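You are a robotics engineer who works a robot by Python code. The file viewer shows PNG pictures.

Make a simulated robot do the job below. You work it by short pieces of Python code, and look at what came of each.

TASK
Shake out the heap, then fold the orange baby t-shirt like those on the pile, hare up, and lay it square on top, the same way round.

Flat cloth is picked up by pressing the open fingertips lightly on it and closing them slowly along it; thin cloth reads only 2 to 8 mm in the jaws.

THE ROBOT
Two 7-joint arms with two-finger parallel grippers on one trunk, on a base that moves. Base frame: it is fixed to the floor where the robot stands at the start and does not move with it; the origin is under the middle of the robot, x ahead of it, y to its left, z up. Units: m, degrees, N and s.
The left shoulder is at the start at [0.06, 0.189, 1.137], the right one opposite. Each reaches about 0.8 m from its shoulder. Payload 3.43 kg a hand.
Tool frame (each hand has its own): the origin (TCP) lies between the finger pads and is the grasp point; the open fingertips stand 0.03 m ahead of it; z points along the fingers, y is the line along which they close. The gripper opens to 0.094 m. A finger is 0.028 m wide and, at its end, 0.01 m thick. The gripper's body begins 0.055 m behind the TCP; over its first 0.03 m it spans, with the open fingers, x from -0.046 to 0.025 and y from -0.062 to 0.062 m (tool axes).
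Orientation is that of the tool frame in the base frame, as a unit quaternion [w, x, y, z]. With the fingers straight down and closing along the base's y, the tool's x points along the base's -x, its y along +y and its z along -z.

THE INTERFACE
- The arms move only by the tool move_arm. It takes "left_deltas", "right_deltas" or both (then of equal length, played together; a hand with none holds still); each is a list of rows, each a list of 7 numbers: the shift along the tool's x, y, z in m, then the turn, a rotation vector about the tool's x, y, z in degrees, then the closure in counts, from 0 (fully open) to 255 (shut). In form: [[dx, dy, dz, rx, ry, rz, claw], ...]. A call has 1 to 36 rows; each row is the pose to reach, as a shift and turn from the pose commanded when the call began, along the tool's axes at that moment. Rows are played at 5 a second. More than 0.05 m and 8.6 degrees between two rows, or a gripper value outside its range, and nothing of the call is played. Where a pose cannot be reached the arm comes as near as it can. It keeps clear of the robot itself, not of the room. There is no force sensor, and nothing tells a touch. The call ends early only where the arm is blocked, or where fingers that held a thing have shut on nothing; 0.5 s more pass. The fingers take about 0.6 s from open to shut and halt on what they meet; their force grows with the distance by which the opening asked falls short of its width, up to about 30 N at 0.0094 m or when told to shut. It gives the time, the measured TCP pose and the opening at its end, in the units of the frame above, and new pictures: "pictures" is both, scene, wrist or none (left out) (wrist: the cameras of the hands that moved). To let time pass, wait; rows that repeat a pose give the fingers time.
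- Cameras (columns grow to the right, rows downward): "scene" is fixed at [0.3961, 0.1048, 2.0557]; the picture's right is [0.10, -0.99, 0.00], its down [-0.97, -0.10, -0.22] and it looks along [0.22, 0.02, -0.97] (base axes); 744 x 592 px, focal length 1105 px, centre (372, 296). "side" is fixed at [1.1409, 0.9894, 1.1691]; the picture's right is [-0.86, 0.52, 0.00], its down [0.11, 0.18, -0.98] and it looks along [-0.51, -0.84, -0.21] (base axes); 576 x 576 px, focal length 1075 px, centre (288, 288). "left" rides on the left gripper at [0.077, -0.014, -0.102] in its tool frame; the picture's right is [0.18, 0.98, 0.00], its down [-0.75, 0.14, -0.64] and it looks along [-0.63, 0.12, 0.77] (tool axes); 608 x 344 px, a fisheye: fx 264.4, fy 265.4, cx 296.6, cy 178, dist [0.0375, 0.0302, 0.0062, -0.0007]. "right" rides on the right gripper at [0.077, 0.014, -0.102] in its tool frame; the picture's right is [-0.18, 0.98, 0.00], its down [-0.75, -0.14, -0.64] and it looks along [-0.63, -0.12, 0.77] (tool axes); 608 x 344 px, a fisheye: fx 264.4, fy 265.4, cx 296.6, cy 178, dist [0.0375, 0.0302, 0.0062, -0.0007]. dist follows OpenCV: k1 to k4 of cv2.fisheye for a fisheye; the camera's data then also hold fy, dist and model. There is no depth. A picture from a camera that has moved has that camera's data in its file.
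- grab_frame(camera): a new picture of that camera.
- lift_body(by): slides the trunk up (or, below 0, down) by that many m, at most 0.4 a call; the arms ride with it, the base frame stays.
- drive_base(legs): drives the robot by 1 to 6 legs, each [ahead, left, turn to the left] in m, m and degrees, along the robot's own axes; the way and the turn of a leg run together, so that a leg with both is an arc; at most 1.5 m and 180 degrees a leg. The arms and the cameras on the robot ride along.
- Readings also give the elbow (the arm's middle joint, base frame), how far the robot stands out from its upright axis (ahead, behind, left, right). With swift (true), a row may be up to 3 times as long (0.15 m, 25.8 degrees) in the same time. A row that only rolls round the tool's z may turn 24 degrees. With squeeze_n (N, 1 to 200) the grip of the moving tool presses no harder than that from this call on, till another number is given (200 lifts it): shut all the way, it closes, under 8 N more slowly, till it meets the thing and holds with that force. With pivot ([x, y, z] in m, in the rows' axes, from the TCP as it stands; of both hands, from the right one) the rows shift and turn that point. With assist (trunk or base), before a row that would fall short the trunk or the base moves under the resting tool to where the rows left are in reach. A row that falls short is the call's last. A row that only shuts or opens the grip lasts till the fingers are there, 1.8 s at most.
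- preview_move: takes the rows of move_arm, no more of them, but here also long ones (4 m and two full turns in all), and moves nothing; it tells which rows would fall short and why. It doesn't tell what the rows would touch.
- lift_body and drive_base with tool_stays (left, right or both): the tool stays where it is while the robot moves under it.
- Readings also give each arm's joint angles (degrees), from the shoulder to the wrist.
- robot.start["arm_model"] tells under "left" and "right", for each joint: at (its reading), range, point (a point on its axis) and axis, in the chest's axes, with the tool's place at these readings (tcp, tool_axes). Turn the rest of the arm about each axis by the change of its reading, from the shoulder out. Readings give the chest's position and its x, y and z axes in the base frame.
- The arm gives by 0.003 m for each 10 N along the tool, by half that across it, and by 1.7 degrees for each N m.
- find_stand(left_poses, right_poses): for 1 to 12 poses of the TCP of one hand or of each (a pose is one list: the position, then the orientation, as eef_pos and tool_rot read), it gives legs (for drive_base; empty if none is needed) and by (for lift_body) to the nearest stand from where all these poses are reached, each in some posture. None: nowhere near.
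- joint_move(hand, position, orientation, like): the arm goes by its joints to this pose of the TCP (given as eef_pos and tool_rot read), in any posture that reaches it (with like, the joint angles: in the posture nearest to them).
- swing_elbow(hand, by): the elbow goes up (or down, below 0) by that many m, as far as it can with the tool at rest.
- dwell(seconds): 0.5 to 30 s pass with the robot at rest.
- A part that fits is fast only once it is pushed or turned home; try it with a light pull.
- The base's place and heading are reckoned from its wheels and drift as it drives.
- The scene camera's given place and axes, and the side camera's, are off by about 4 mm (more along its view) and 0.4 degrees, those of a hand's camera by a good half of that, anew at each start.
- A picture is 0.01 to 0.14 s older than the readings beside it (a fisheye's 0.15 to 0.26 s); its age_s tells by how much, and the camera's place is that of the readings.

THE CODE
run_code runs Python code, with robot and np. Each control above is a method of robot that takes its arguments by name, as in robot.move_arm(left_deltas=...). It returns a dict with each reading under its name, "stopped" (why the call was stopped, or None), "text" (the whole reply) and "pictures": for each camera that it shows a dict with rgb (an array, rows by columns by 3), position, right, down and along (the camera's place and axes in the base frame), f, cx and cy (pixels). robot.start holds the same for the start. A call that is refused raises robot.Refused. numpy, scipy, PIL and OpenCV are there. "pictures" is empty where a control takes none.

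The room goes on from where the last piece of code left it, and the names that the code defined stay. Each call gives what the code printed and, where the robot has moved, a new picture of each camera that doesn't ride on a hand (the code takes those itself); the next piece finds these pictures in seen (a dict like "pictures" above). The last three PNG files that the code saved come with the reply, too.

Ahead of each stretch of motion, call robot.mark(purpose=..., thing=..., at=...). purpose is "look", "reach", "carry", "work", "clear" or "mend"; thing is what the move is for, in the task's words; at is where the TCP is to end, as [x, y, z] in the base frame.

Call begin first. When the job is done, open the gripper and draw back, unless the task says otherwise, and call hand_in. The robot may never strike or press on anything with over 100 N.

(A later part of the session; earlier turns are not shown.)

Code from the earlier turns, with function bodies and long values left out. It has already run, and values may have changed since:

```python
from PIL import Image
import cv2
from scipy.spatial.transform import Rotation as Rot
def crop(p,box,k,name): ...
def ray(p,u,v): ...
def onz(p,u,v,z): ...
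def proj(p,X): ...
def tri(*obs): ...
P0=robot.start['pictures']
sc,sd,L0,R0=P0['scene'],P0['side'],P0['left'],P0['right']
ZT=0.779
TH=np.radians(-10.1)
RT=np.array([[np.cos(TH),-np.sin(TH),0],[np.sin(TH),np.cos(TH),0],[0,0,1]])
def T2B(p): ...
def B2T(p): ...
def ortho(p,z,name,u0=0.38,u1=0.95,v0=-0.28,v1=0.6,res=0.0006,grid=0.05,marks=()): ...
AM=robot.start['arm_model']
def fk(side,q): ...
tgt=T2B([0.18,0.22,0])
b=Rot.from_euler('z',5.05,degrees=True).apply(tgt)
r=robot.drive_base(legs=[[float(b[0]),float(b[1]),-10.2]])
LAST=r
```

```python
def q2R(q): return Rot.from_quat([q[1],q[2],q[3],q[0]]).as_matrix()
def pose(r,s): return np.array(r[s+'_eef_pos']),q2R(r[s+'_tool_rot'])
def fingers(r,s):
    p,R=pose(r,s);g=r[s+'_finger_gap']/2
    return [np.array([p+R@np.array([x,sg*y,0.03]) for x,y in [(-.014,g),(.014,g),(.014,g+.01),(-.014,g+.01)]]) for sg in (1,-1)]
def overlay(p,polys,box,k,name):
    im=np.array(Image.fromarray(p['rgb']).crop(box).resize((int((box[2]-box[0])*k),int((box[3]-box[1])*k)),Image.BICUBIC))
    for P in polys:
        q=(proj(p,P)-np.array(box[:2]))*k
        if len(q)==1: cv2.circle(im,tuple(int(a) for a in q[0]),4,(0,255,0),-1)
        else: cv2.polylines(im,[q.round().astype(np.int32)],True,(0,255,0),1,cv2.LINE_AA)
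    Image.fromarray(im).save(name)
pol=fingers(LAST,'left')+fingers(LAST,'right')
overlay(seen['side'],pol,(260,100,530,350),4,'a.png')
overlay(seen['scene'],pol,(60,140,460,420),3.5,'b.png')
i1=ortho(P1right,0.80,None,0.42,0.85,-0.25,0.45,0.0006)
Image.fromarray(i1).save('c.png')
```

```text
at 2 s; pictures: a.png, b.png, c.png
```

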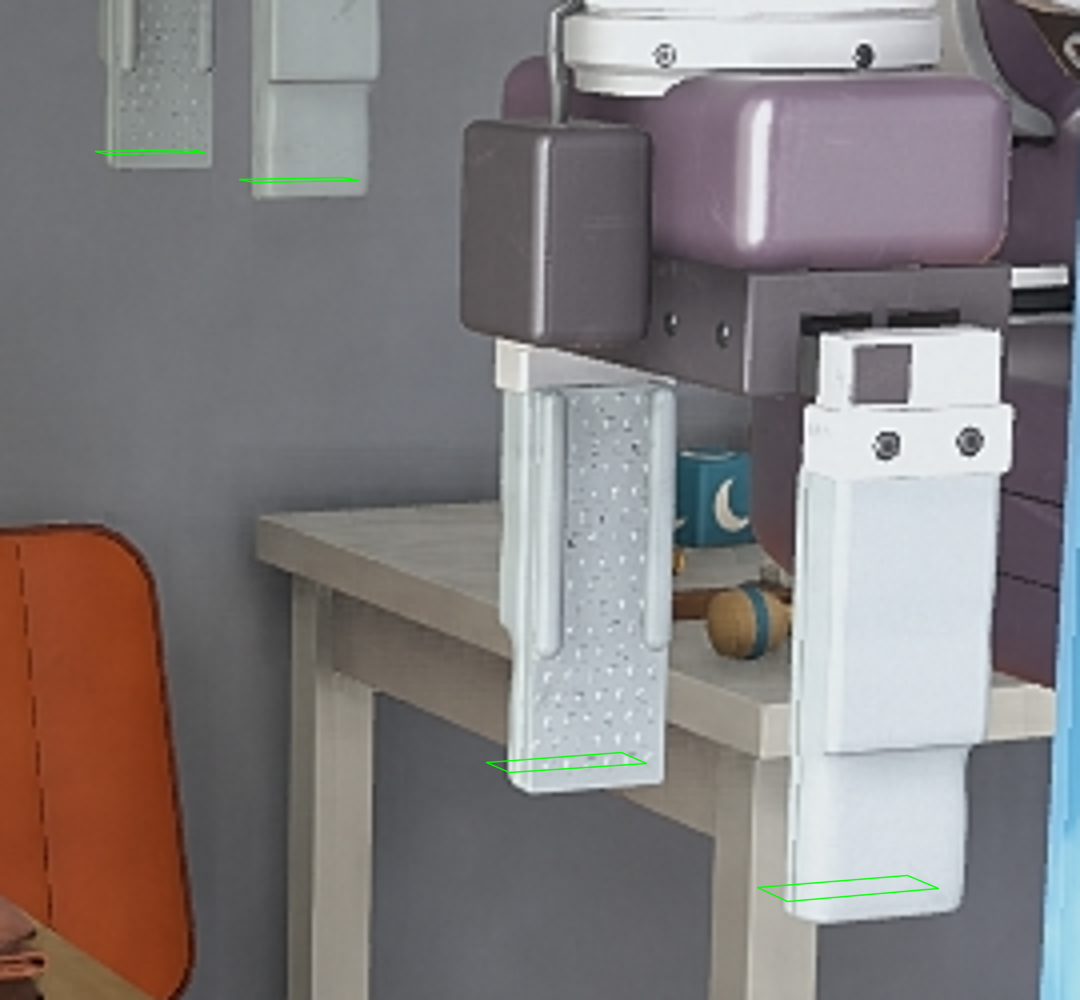

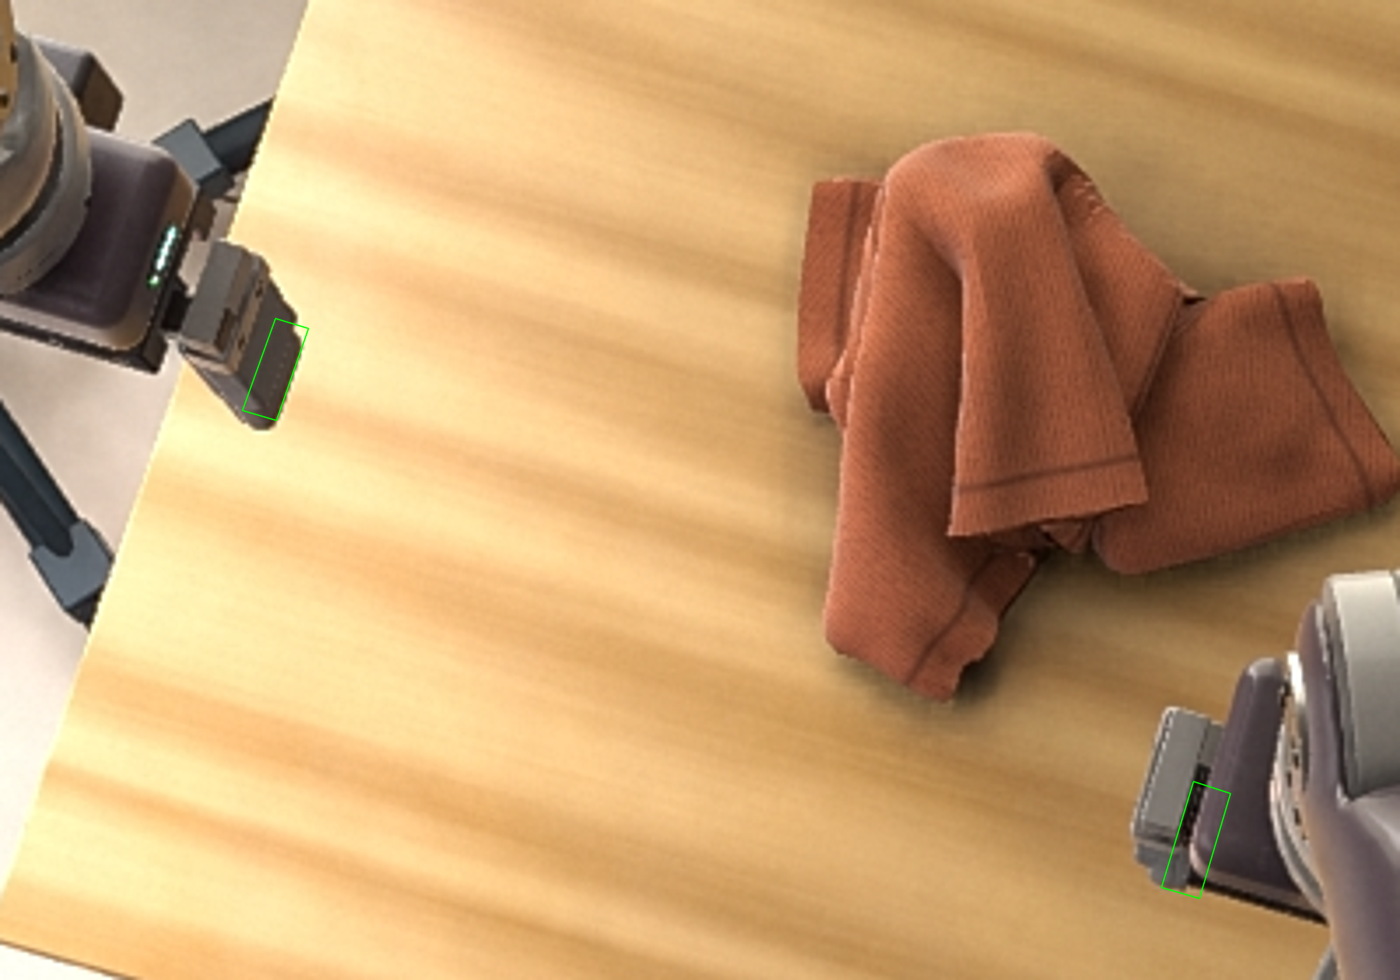

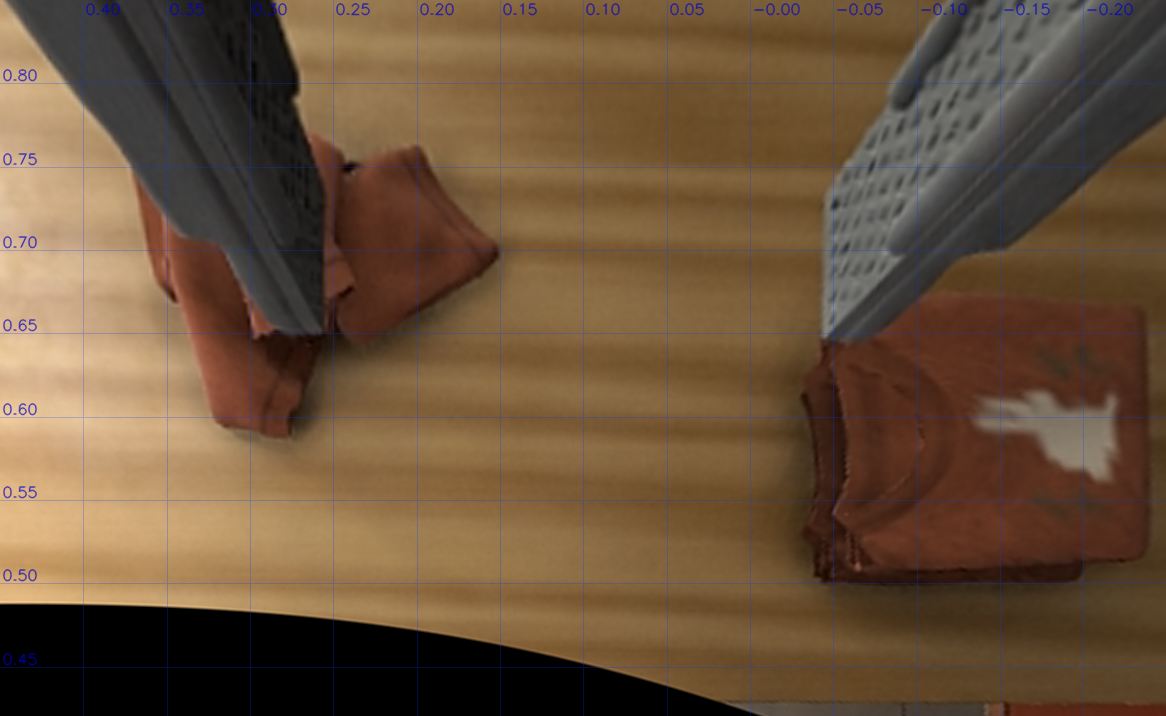

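```python
from scipy.interpolate import PchipInterpolator, CubicSpline
from scipy.spatial.transform import Slerp
from scipy.optimize import least_squares
def ori(zdir,xhint):
    z=np.array(zdir,float);z/=np.linalg.norm(z)
    x=np.array(xhint,float);x=x-z*(x@z);x/=np.linalg.norm(x)
    return np.stack([x,np.cross(z,x),z],1)
def hd(h): return np.array([np.cos(np.radians(h)),np.sin(np.radians(h)),0])
def O(h,e,xh):
    # fingers point along heading h, e degrees below level; camera side toward heading xh (table axes)
    return ori(hd(h)*np.cos(np.radians(e))+[0,0,-np.sin(np.radians(e))],hd(xh))
CMD={};CLAW={'left':0,'right':0}
def tip(r,s):
    p,R=pose(r,s);return B2T(p+0.03*R[:,2]),RT.T@R
def sync(r,sides=('left','right')):
    for s in sides: CMD[s]=tip(r,s)
sync(LAST)
def claw(g): return float(np.clip(255*(1-g/0.094),0,255))
def path(s,wps,n,ease=True,w=None):
    # wps: list of (tip position, R or None, claw or None); n rows
    P=[CMD[s][0]];Rs=[CMD[s][1]];C=[CLAW[s]]
    for p,R,c in wps:
        P.append(P[-1] if p is None else np.array(p,float));Rs.append(Rs[-1] if R is None else R);C.append(C[-1] if c is None else c)
    P=np.array(P);rr=Rot.from_matrix(np.array(Rs))
    if w is None:
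        d=np.maximum(np.linalg.norm(np.diff(P,axis=0),axis=1)/0.045,np.degrees((rr[:-1].inv()*rr[1:]).magnitude())/8)+1e-3
    else: d=np.array(w,float)
    t=np.r_[0,np.cumsum(d)]/d.sum()
    x=np.arange(1,n+1)/n
    if ease:
        a=min(0.3,2.5/n);f=lambda x:np.where(x<a,x*x/(2*a),np.where(x>1-a,1-a-(1-x)**2/(2*a),x-a/2))/(1-a)
        x=np.clip(f(x),0,1)
    return list(zip(PchipInterpolator(t,P)(x),Slerp(t,rr)(x).as_matrix(),np.interp(x,t,C)))
def rows(s,tr):
    p0,R0_=CMD[s];c0=p0-0.03*R0_[:,2];out=[]
    for p,R,c in tr:
        out.append([*(R0_.T@(p-0.03*R[:,2]-c0)),*np.degrees(Rot.from_matrix(R0_.T@R).as_rotvec()),int(round(c))])
    return [[float(a) for a in o[:6]]+[o[6]] for o in out]
def steps(rw):
    a=np.array([[0]*7]+rw,float);rr=Rot.from_rotvec(np.radians(a[:,3:6]))
    return np.linalg.norm(np.diff(a[:,:3],axis=0),axis=1).max().round(4),np.degrees((rr[:-1].inv()*rr[1:]).magnitude()).max().round(2)
def status(r):
    for s in ('left','right'):
        p,R=tip(r,s);print(s,'tip',p.round(4),'z',R[:,2].round(3),'x',R[:,0].round(3),'gap',r[s+'_finger_gap'],'q',r[s+'_joint angles'])
    print('t',r['t'],'stopped',r['stopped'],'chest',B2T(r['chest position']).round(3))
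def play(L=None,R=None,preview=False,resync=True,quiet=False,**kw):
    global LAST
    a={}
    if L is not None:a['left_deltas']=rows('left',L)
    if R is not None:a['right_deltas']=rows('right',R)
    if preview:
        print({k:(len(v),steps(v)) for k,v in a.items()});t=robot.preview_move(**a)['text'];print(t);return t
    r=robot.move_arm(**a,**kw);LAST=r
    for s,tr in (('left',L),('right',R)):
        if tr is not None:
            CLAW[s]=tr[-1][2];CMD[s]=(np.array(tr[-1][0]),tr[-1][1])
            e=tip(r,s)[0]-CMD[s][0]
            if not quiet: print(s,'err mm',(e*1000).round(1),'deg',np.degrees(Rot.from_matrix(tip(r,s)[1].T@CMD[s][1]).magnitude()).round(2))
            if resync or r['stopped']: sync(r,(s,))
    if r['stopped']: print(r['text'])
    if not quiet: status(r)
    return r
def mark(purpose,thing,p,R=None):
    p=np.array(p,float)-(0.03*R[:,2] if R is not None else np.array([0,0,-0.03]))
    robot.mark(purpose=purpose,thing=thing,at=[float(round(a,4)) for a in T2B(p)])
def cam(c): return robot.grab_frame(camera=c)['pictures'][c]
RB=O(22,48,-68)
Rt=path('right',[([0.575,0.19,0.94],None,None),([0.612,0.228,0.868],RB,claw(0.045))],16)
pR=np.array([0.612,0.228,0.868])
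Rt=path('right',[(pR,RB,claw(0.045))],20)
play(R=Rt,preview=True)
```

```text
{'right_deltas': (20, (np.float64(0.0144), np.float64(6.72)))}
every row is in reach
at 2 s; pictures: scene, side
```

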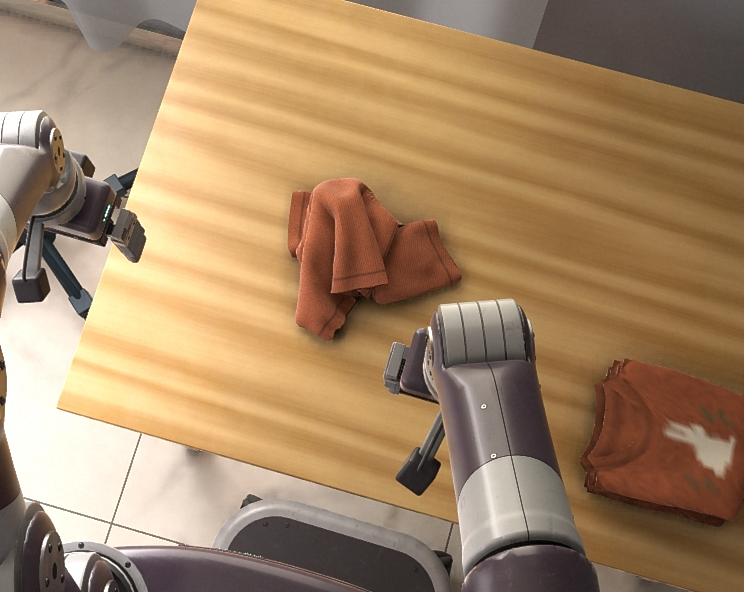

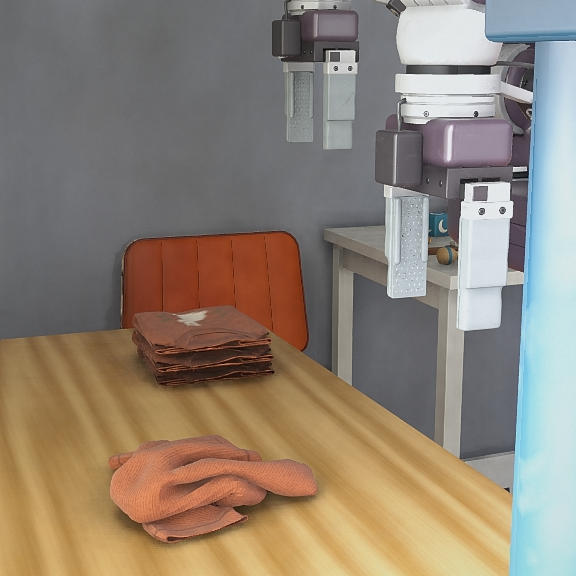

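```python
mark('reach','hem corner of the orange baby t-shirt',pR,RB)
r=play(R=Rt,pictures='both')
P2=r['pictures'];P2['right']=cam('right')
crop(P2['right'],(100,0,500,260),3.6,'a.png')
```

```text
right err mm [1.4 0.2 0.4] deg 0.4
left tip [0.5943 0.5299 0.9987] z [ 0.006  0.    -1.   ] x [-1.     0.014 -0.006] gap 0.094 q [19.7, 18.2, 10.6, 107.9, 0.2, 42.7, -19.9]
right tip [0.6134 0.2282 0.8684] z [ 0.623  0.244 -0.743] x [ 0.37  -0.929  0.005] gap 0.044 q [-32.0, -10.0, 90.7, 78.0, -161.8, 21.3, 79.8]
t 7.3 stopped None chest [0.182 0.223 1.135]
at 7 s; pictures: scene, side, a.png
```

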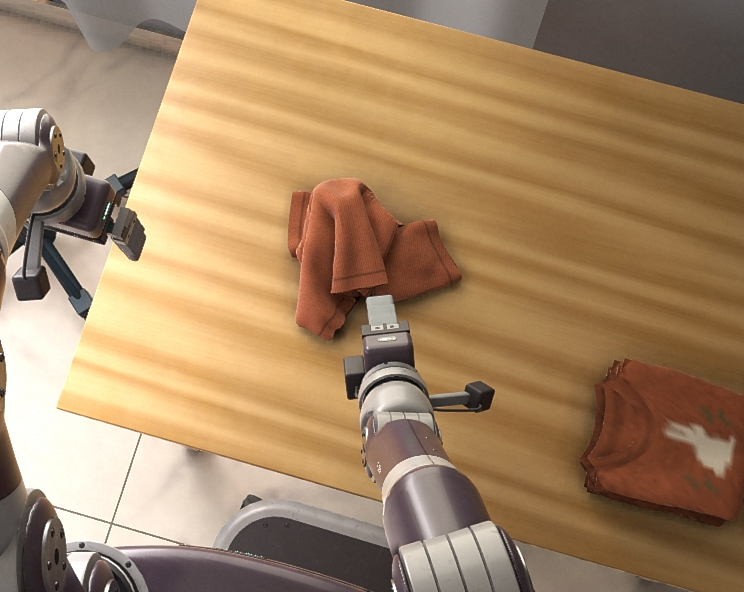

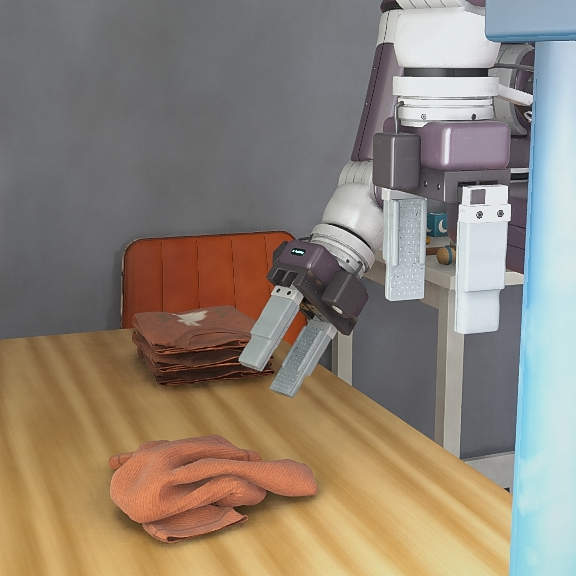

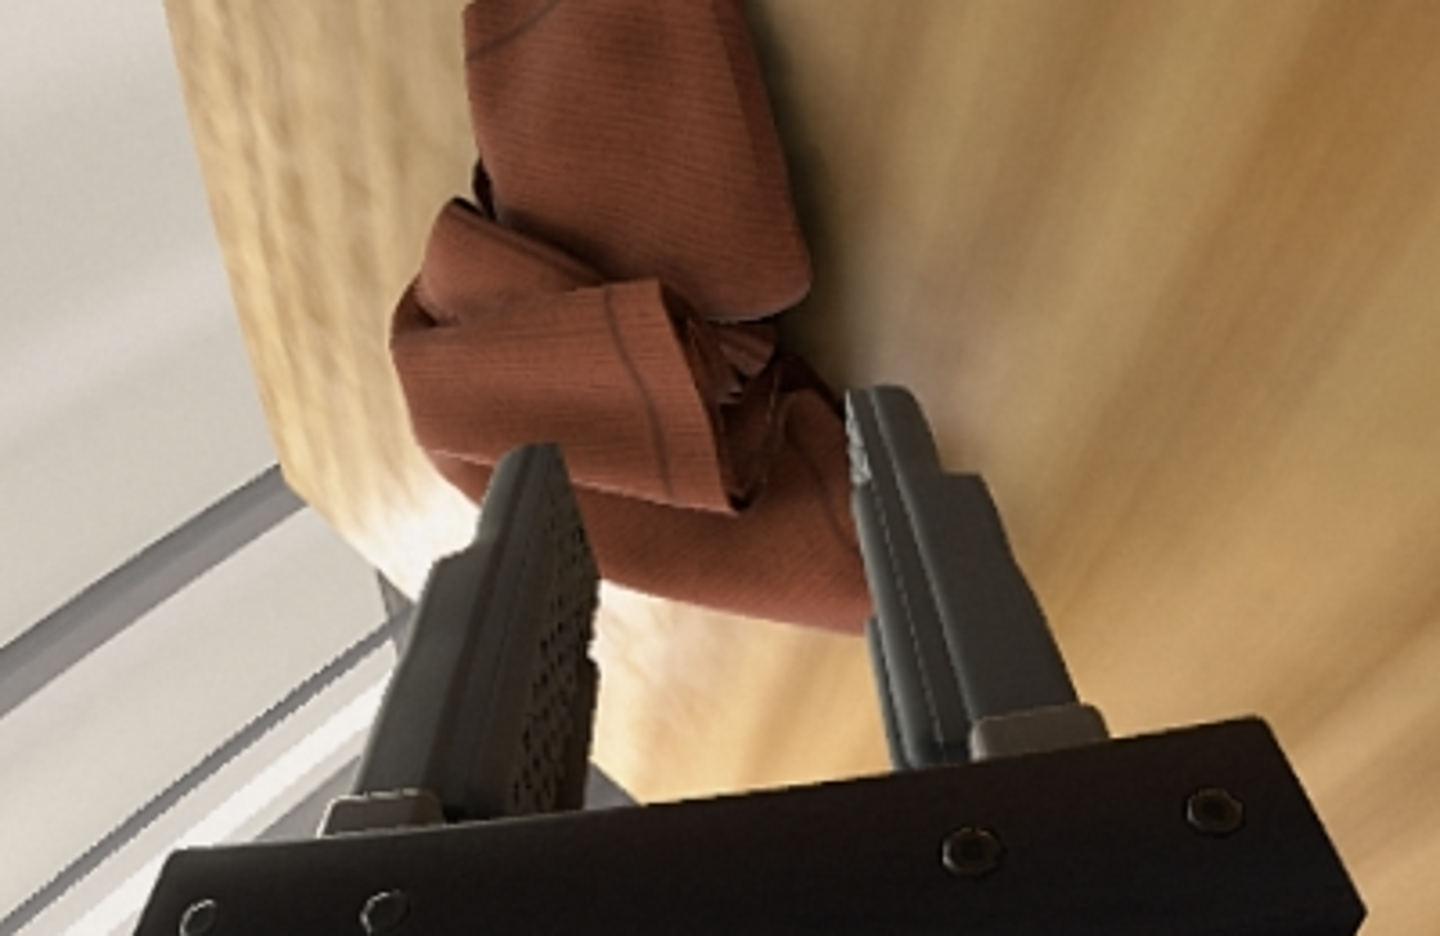

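```python
def bright(p,box,k,name,g=0.6,rot=0):
    im=(255*(np.clip(p['rgb']/255.*1.15,0,1))**g).astype(np.uint8)
    im=Image.fromarray(im).crop(box);im=im.resize((int(im.width*k),int(im.height*k)),Image.BICUBIC)
    if rot: im=im.rotate(rot,expand=True)
    im.save(name)
bright(P2['right'],(220,40,360,180),8,'a.png')
bright(sc,(285,260,405,350),11,'b.png')
def triT(*o):
    X,e=tri(*o);return B2T(X).round(4),e
Rr=P2['right']
print('B right',triT((sc,270+707/6,160+738/6),(Rr,100+659/3.6,281/3.6)))
print('B right',triT((P1right,*proj(P1right,T2B([0.677,0.238,0.80]))[0]),(Rr,100+659/3.6,281/3.6)))
print('B right',triT((sd,90+640/5,280+775/5),(Rr,100+659/3.6,281/3.6)))
print('B left',triT((sc,270+365/6,160+797/6),(Rr,100+738/3.6,512/3.6)))
print('shoulder',triT((sc,270+680/6,160+860/6),(Rr,100+808/3.6,280/3.6)))
print('collar tip',triT((sc,270+585/6,160+825/6),(Rr,100+776/3.6,328/3.6)))
```

```text
B right (array([0.6664, 0.2366, 0.8213]), [0.0022, 0.0022])
B right (array([0.664 , 0.2325, 0.825 ]), [0.001, 0.001])
B right (array([0.6655, 0.2381, 0.8188]), [0.0044, 0.0044])
B left (array([0.6404, 0.2975, 0.8118]), [0.0032, 0.0032])
shoulder (array([0.6474, 0.2372, 0.793 ]), [0.0011, 0.0011])
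collar tip (array([0.6515, 0.2558, 0.7922]), [0.0037, 0.0037])
at 7 s; pictures: a.png, b.png
```

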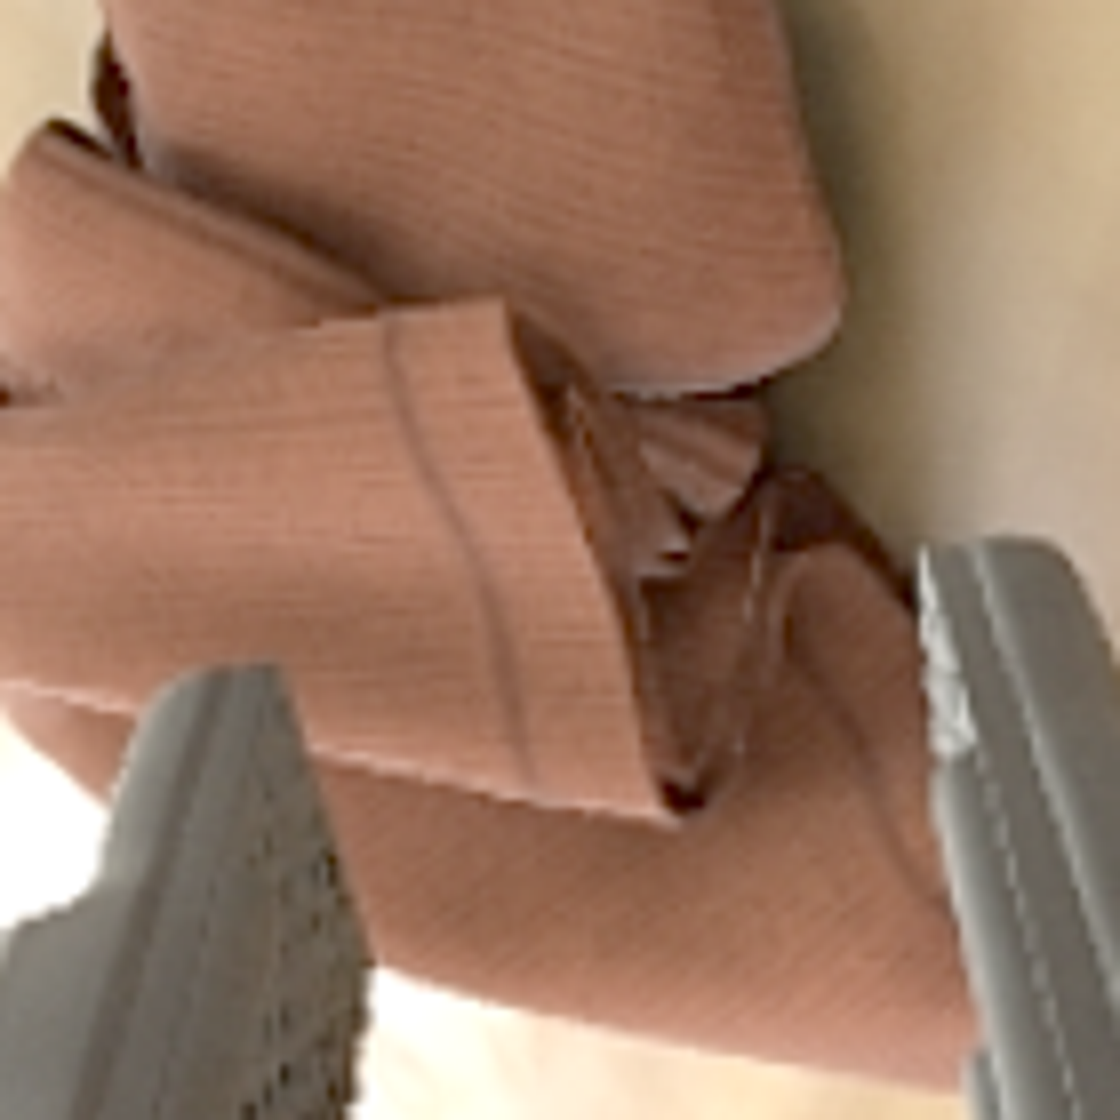

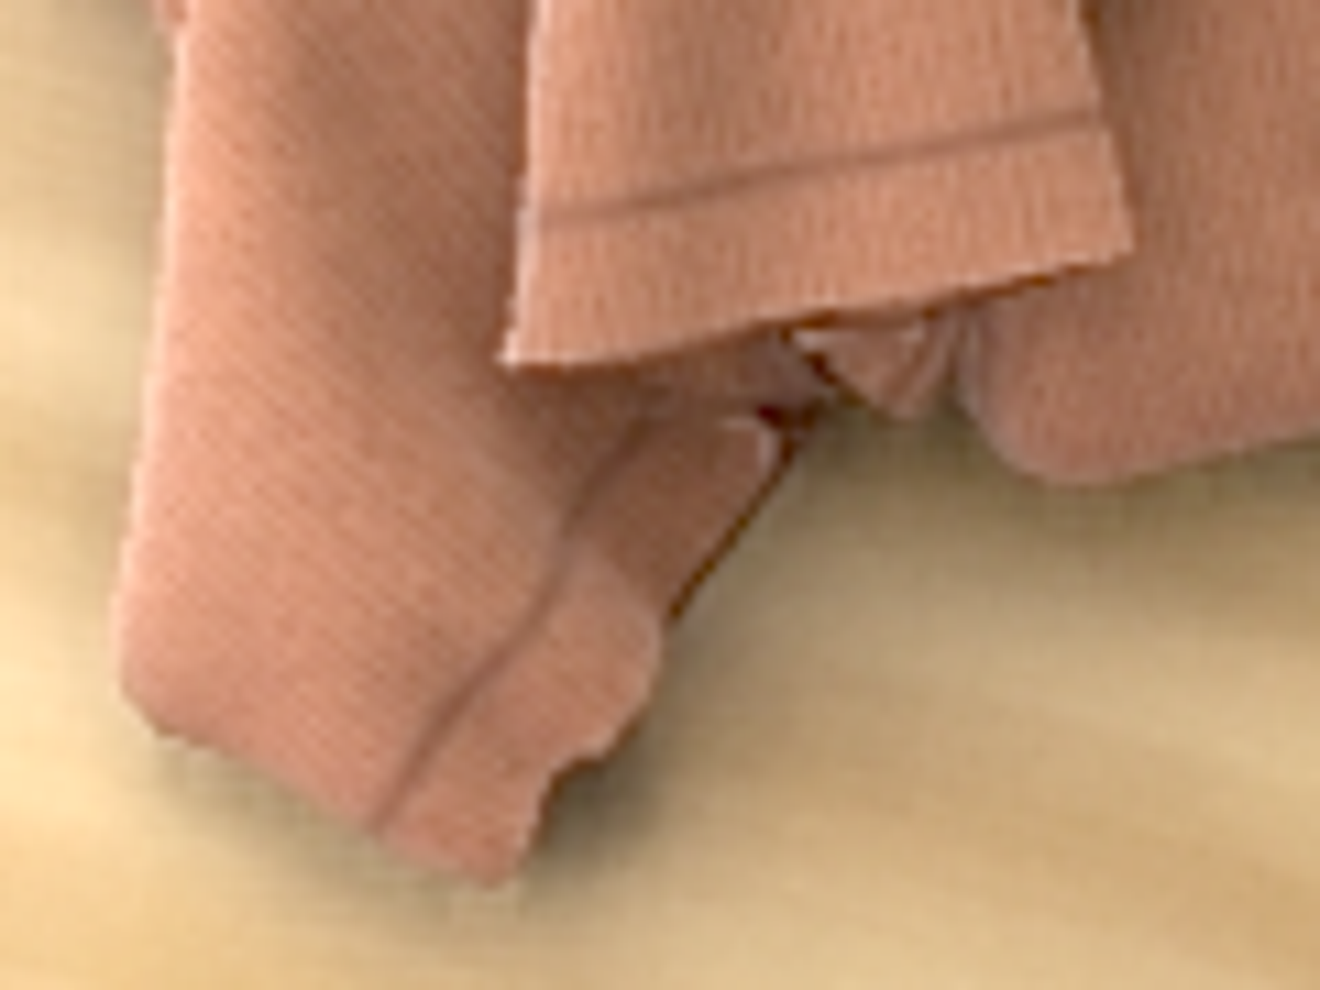

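```python
RB=O(35,35,-55)
gB=np.array([0.677,0.252,0.819])
pre=gB-0.036*hd(35)+[0,0,0.008]
mark('reach','hem corner of the orange baby t-shirt',gB,RB)
r=play(R=path('right',[(pre,RB,claw(0.032))],6),pictures='both')
P3=r['pictures'];P3['right']=cam('right')
bright(P3['right'],(190,20,400,200),6,'a.png')
crop(P3['side'],(140,380,380,550),5,'b.png')
```

```text
right err mm [-31.9  -2.1  38.3] deg 17.47
left tip [0.5945 0.5298 0.999 ] z [ 0.008  0.001 -1.   ] x [-1.     0.014 -0.008] gap 0.094 q [19.7, 18.7, 9.8, 108.5, 0.2, 42.5, -19.9]
right tip [0.6156 0.2292 0.8653] z [ 0.625  0.257 -0.737] x [ 0.388 -0.922  0.007] gap 0.0411 q [-31.5, -11.3, 94.4, 74.4, -163.7, 20.5, 80.2]
t 7.8 stopped None chest [0.183 0.222 1.135]
Traceback (most recent call last):
  File "code10", line 9, in <module>
    crop(P3['side'],(140,380,380,550),5,'b.png')
         ~~^^^^^^^^
KeyError: 'side'
at 8 s; pictures: scene, side, a.png
```

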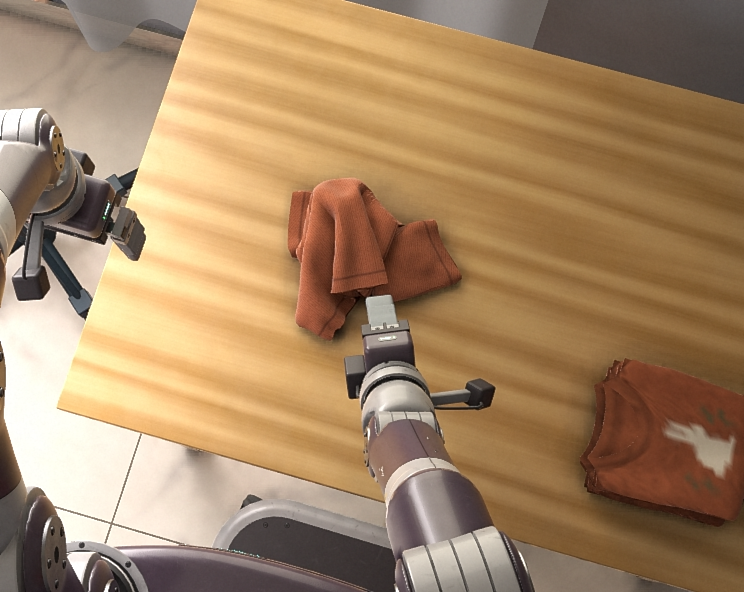

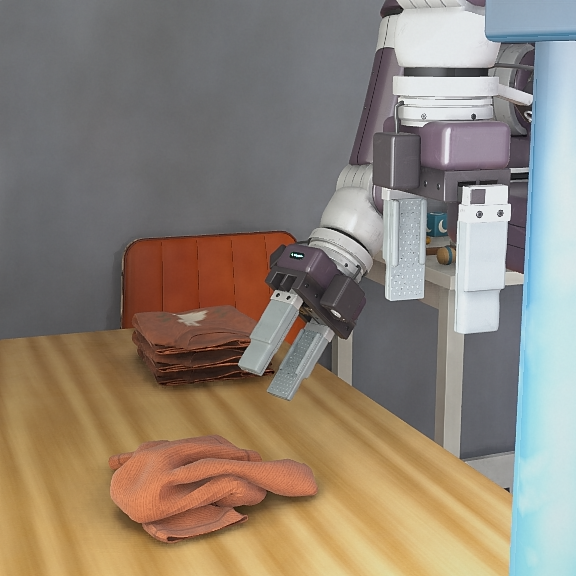

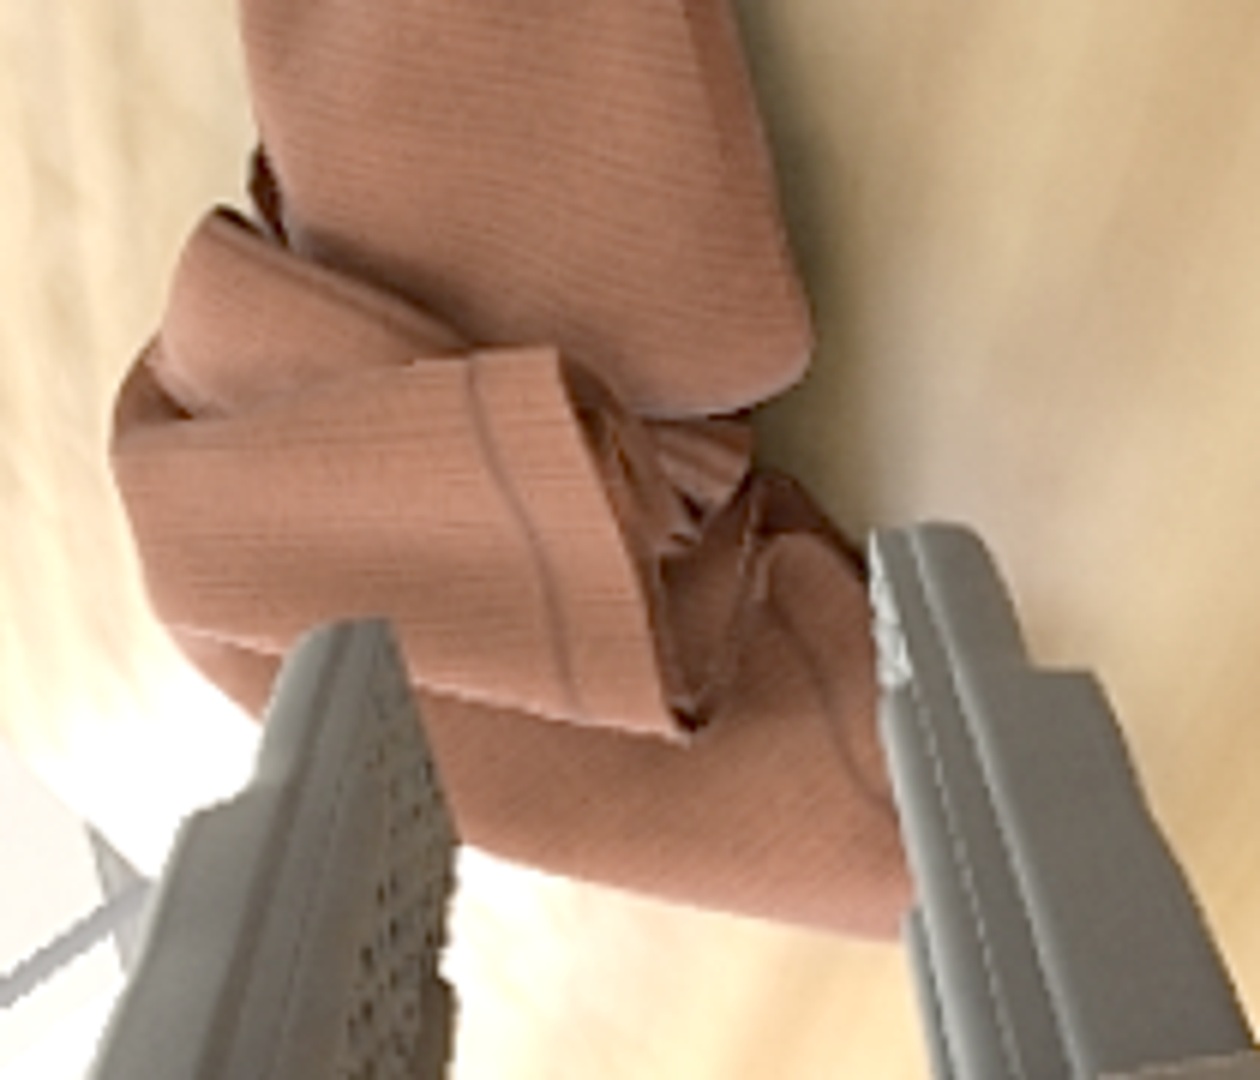

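```python
print(LAST['text'])
R3=P3['right']
print('E corner',triT((sc,270+768/6,160+378/6),(R3,190+215/6,20+208/6)))
print('B right',triT((sc,270+707/6,160+738/6),(R3,190+556/6,20+349/6)))
def chestT(r):
    return B2T(r['chest position']),RT.T@np.array(r['chest axes']).T
def ik(s,p,R,q0,r=None,wreg=0.0003):
    c,Rc=chestT(r or LAST);pt=Rc.T@(np.array(p)-0.03*R[:,2]-c);Rt_=Rc.T@R
    rg=np.array(AM[s]['range']);q0=np.clip(q0,rg[:,0]+1e-3,rg[:,1]-1e-3)
    def f(q):
        a,b,_=fk(s,q);return np.r_[(a-pt)*10,Rot.from_matrix(Rt_.T@b).as_rotvec(),(q-q0)*wreg*0.1]
    o=least_squares(f,q0,bounds=(rg[:,0],rg[:,1]));return o.x.round(1),np.linalg.norm(o.fun[:6]).round(4)
for h,e in [(18,38),(15,38),(20,40),(12,36)]:
    RB=O(h,e,h-90);gB=np.array([0.683,0.252,0.821]);pre=gB-0.034*hd(h)+[0,0,0.008]
    print(h,e,ik('right',gB,RB,np.array(LAST['right_joint angles'])))
    play(R=path('right',[(pre,RB,claw(0.03)),(gB,None,None)],9),preview=True)
```

```text
t: 7.8
left_eef_pos: [0.678, 0.4174, 1.029]
left_tool_rot: [0.004, 0.095, 0.995, 0.0]
left_finger_gap: 0.094
left_joint angles: [19.7, 18.7, 9.8, 108.5, 0.2, 42.5, -19.9]
left_elbow: [0.4669, 0.3852, 1.409]
right_eef_pos: [0.6265, 0.1134, 0.8874]
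right_tool_rot: [-0.281, 0.729, -0.581, 0.229]
right_finger_gap: 0.0411
right_joint angles: [-31.5, -11.3, 94.4, 74.4, -163.7, 20.5, 80.2]
right_elbow: [0.363, 0.0362, 1.2762]
right hand out of reach, approached as far as the arm can: row 2 (row 2: joint 3, 5 at its end (1 is at the shoulder); short by 0.011 m and 4.0 degrees)
right joints allow a turn about the tool's z of: [90.0, -250.0]
trunk travel left (down, up): [-0.709, 0.281]
robot x, y, heading: [0.219, 0.1859, -10.8]
stands out: [0.46, 0.26, 0.37, 0.28]
chest position: [0.2188, 0.187, 1.1352]
chest axes: [[0.9821, -0.1884, -0.0012], [0.1884, 0.9821, -0.0007], [0.0013, 0.0004, 1.0]]
E corner (array([0.7377, 0.2447, 0.8229]), [0.0018, 0.0018])
B right (array([0.6666, 0.2366, 0.8211]), [0.0023, 0.0023])
18 38 (array([ -32. ,   17. ,   90.1,   52.9, -160.5,   32.7,   81.6]), np.float64(0.0))
{'right_deltas': (9, (np.float64(0.014), np.float64(2.59)))}
every row is in reach
15 38 (array([ -33.7,   18. ,   88.5,   53.6, -153.9,   33.5,   79.1]), np.float64(0.0))
{'right_deltas': (9, (np.float64(0.0151), np.float64(2.85)))}
every row is in reach
20 40 (array([ -30.7,   15.4,   91.2,   51.5, -164. ,   28.6,   82.3]), np.float64(0.0))
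{'right_deltas': (9, (np.float64(0.0136), np.float64(2.06)))}
every row is in reach
12 36 (array([ -35.7,   19.8,   87.8,   53.5, -148.5,   37.1,   78. ]), np.float64(0.0))
{'right_deltas': (9, (np.float64(0.0166), np.float64(3.38)))}
every row is in reach
at 8 s; pictures: scene, side
```

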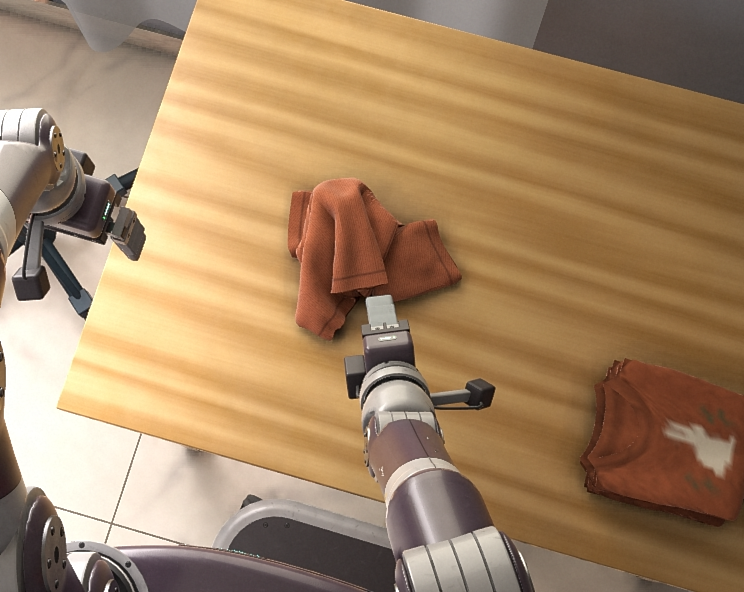

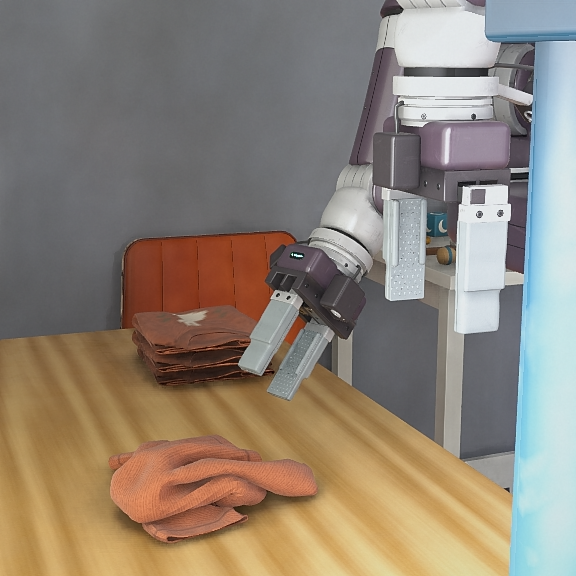

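```python
CLAW['right']=claw(0.041)
RB=O(15,36,-75);gB=np.array([0.683,0.250,0.821]);pre=gB-0.032*hd(15)+[0,0,0.006]
mark('reach','hem corner of the orange baby t-shirt',gB,RB)
r=play(R=path('right',[(pre,RB,claw(0.03))],7))
def allcams(*cs): return {c:cam(c) for c in cs}
P4=allcams('right','side','scene')
bright(P4['right'],(190,20,400,200),6,'a.png')
crop(P4['side'],(140,380,380,550),5,'b.png')
print('B right',triT((R3,190+556/6,20+349/6),(sc,270+707/6,160+738/6)))
```

```text
right err mm [-0.8  0.   0.5] deg 0.26
left tip [0.5942 0.5301 0.9987] z [ 0.008  0.001 -1.   ] x [-1.     0.014 -0.008] gap 0.094 q [19.7, 18.5, 9.8, 108.5, 0.2, 42.6, -19.9]
right tip [0.6513 0.2417 0.8275] z [ 0.783  0.206 -0.587] x [ 0.254 -0.967  0.   ] gap 0.0311 q [-36.0, 14.9, 85.9, 67.8, -155.5, 43.6, 84.2]
t 9.5 stopped None chest [0.183 0.223 1.134]
B right (array([0.6666, 0.2366, 0.8211]), [0.0023, 0.0023])
at 10 s; pictures: scene, side, a.png, b.png
```

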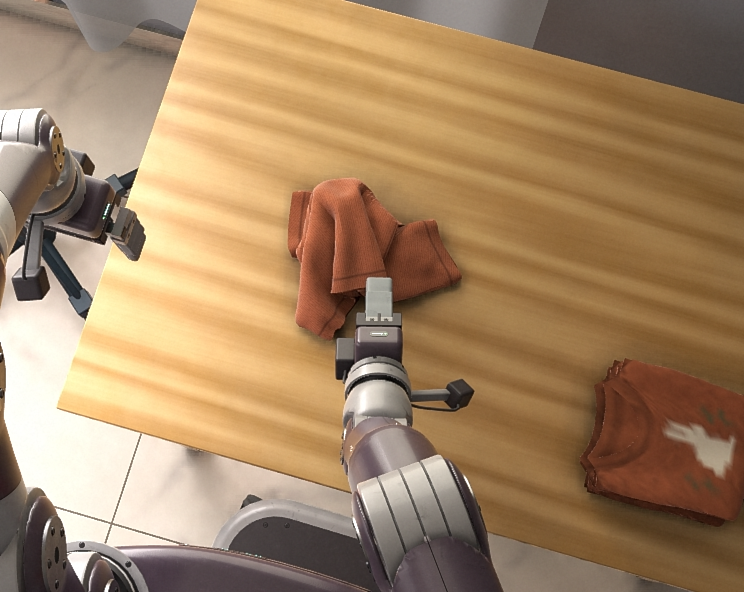

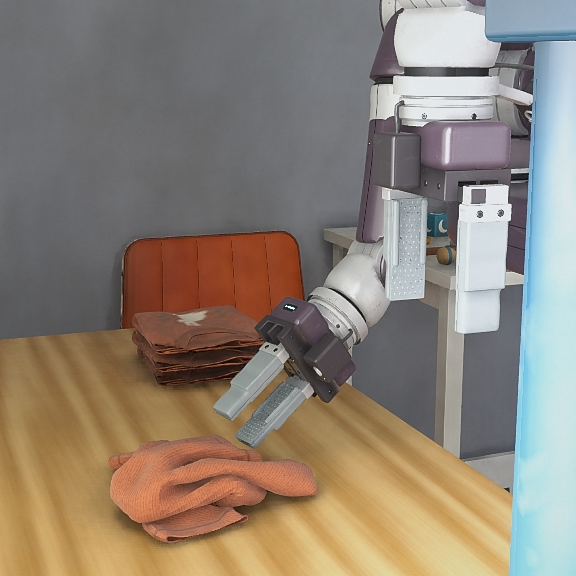

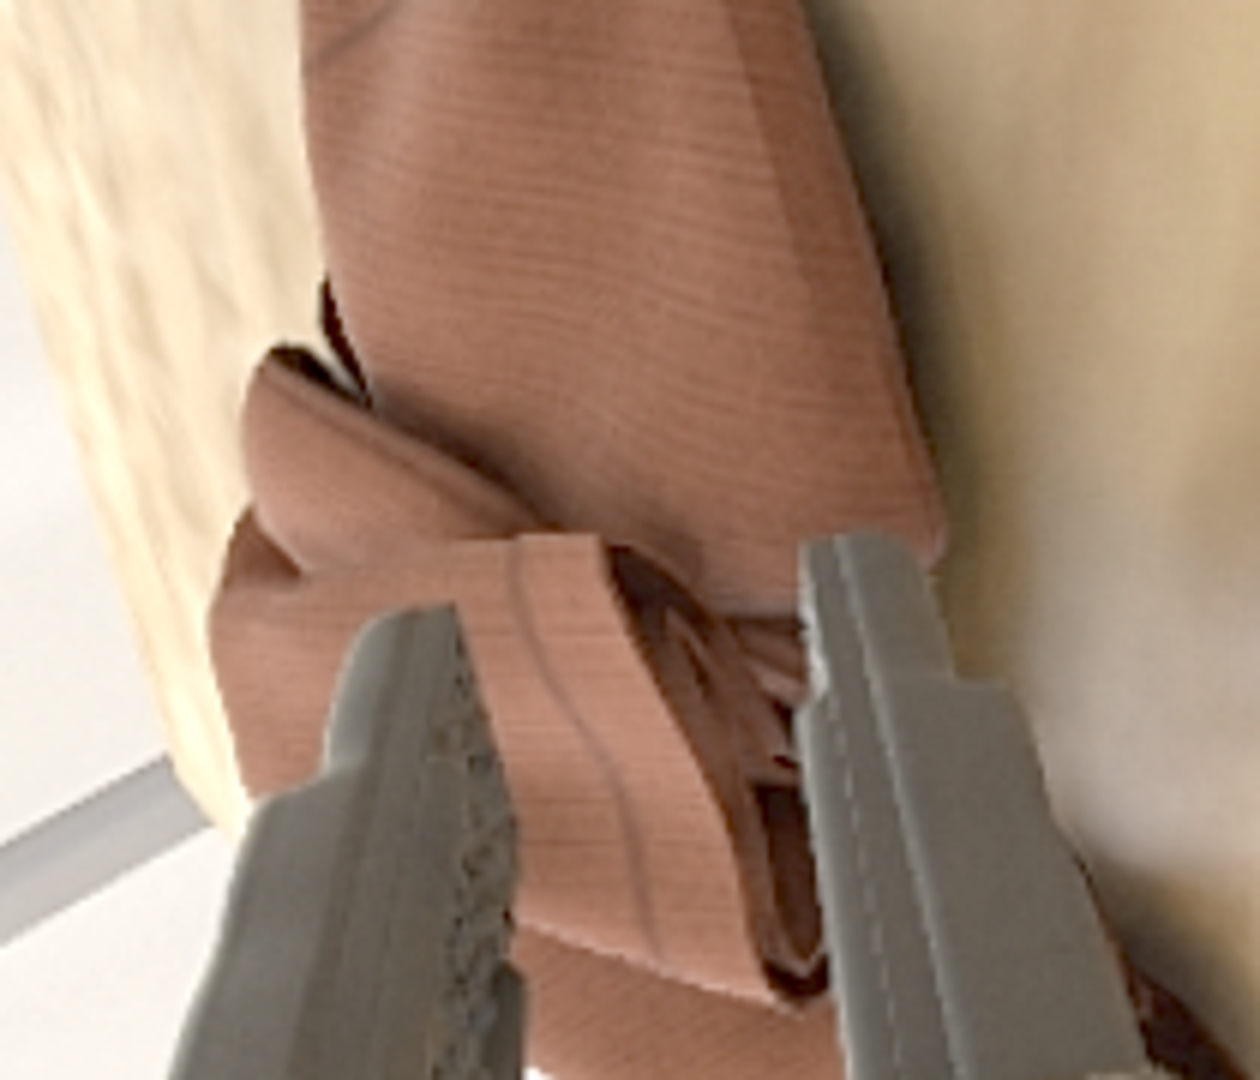

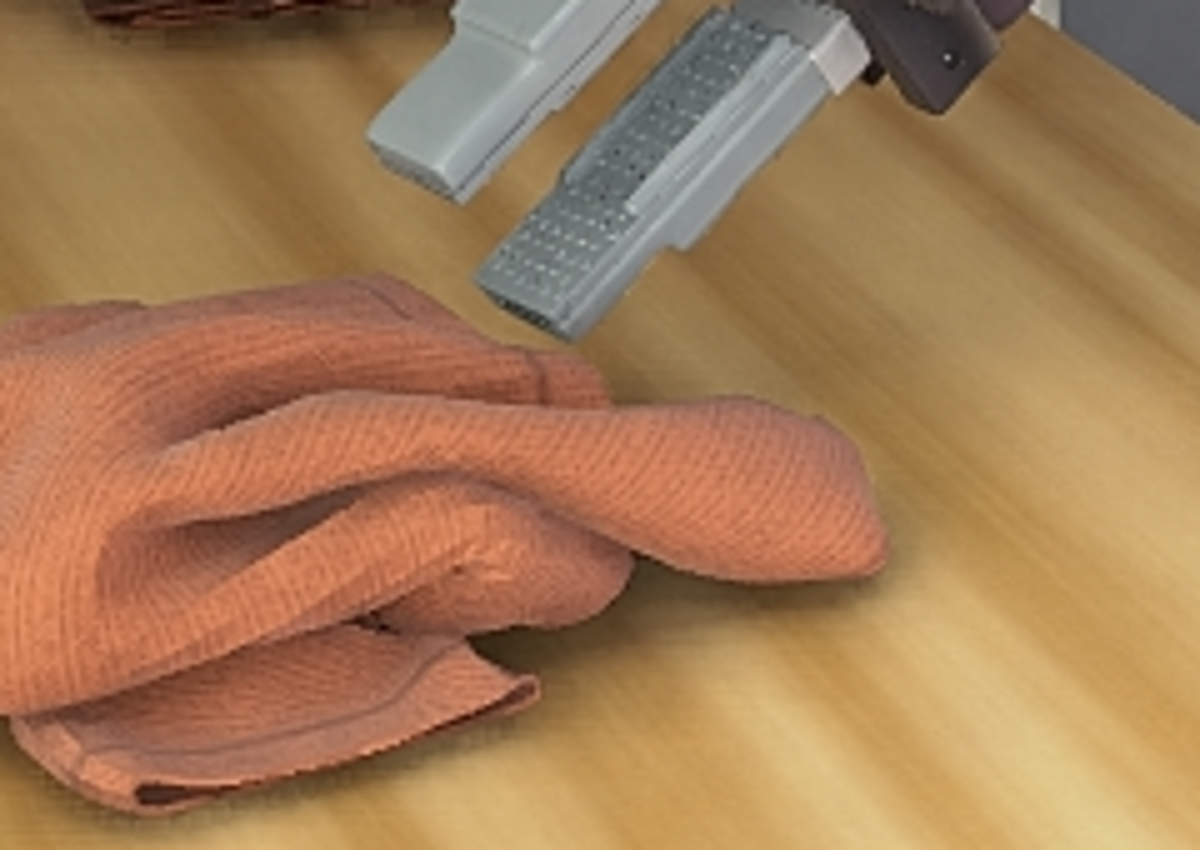

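```python
R4=P4['right']
print('B right',triT((R3,190+556/6,20+349/6),(R4,190+603/6,20+538/6)))
print('inner loop',triT((R3,190+598/6,20+412/6),(R4,190+672/6,20+606/6)))
print('teeth',triT((R3,190+668/6,20+555/6),(R4,190+760/6,20+782/6)))
print('B left',triT((R3,190+690/6,20+745/6),(R4,190+795/6,20+1012/6)))
print('B right side+scene',triT((sd,140+385/5,380+275/5),(sc,270+707/6,160+738/6)))
pol=fingers(LAST,'right')
for f in pol: print(B2T(f).round(4))
overlay(P4['side'],pol,(190,390,290,480),10,'a.png')
overlay(R4,pol,(190,20,400,200),5,'b.png')
overlay(P4['scene'],pol,(340,250,420,330),10,'c.png')
```

```text
B right (array([0.6739, 0.2409, 0.8151]), [0.0002, 0.0002])
inner loop (array([0.6715, 0.2531, 0.8078]), [0.0002, 0.0002])
teeth (array([0.656 , 0.2699, 0.8072]), [0.0004, 0.0004])
B left (array([0.6432, 0.2975, 0.8113]), [0.0003, 0.0003])
B right side+scene (array([0.664 , 0.2386, 0.8173]), [0.0016, 0.0016])
[[0.6389 0.2529 0.8149]
 [0.646  0.2259 0.8149]
 [0.6404 0.2244 0.8068]
 [0.6332 0.2514 0.8068]]
[[0.6566 0.2576 0.8401]
 [0.6637 0.2305 0.8401]
 [0.6694 0.232  0.8482]
 [0.6623 0.2591 0.8482]]
at 10 s; pictures: a.png, b.png, c.png
```

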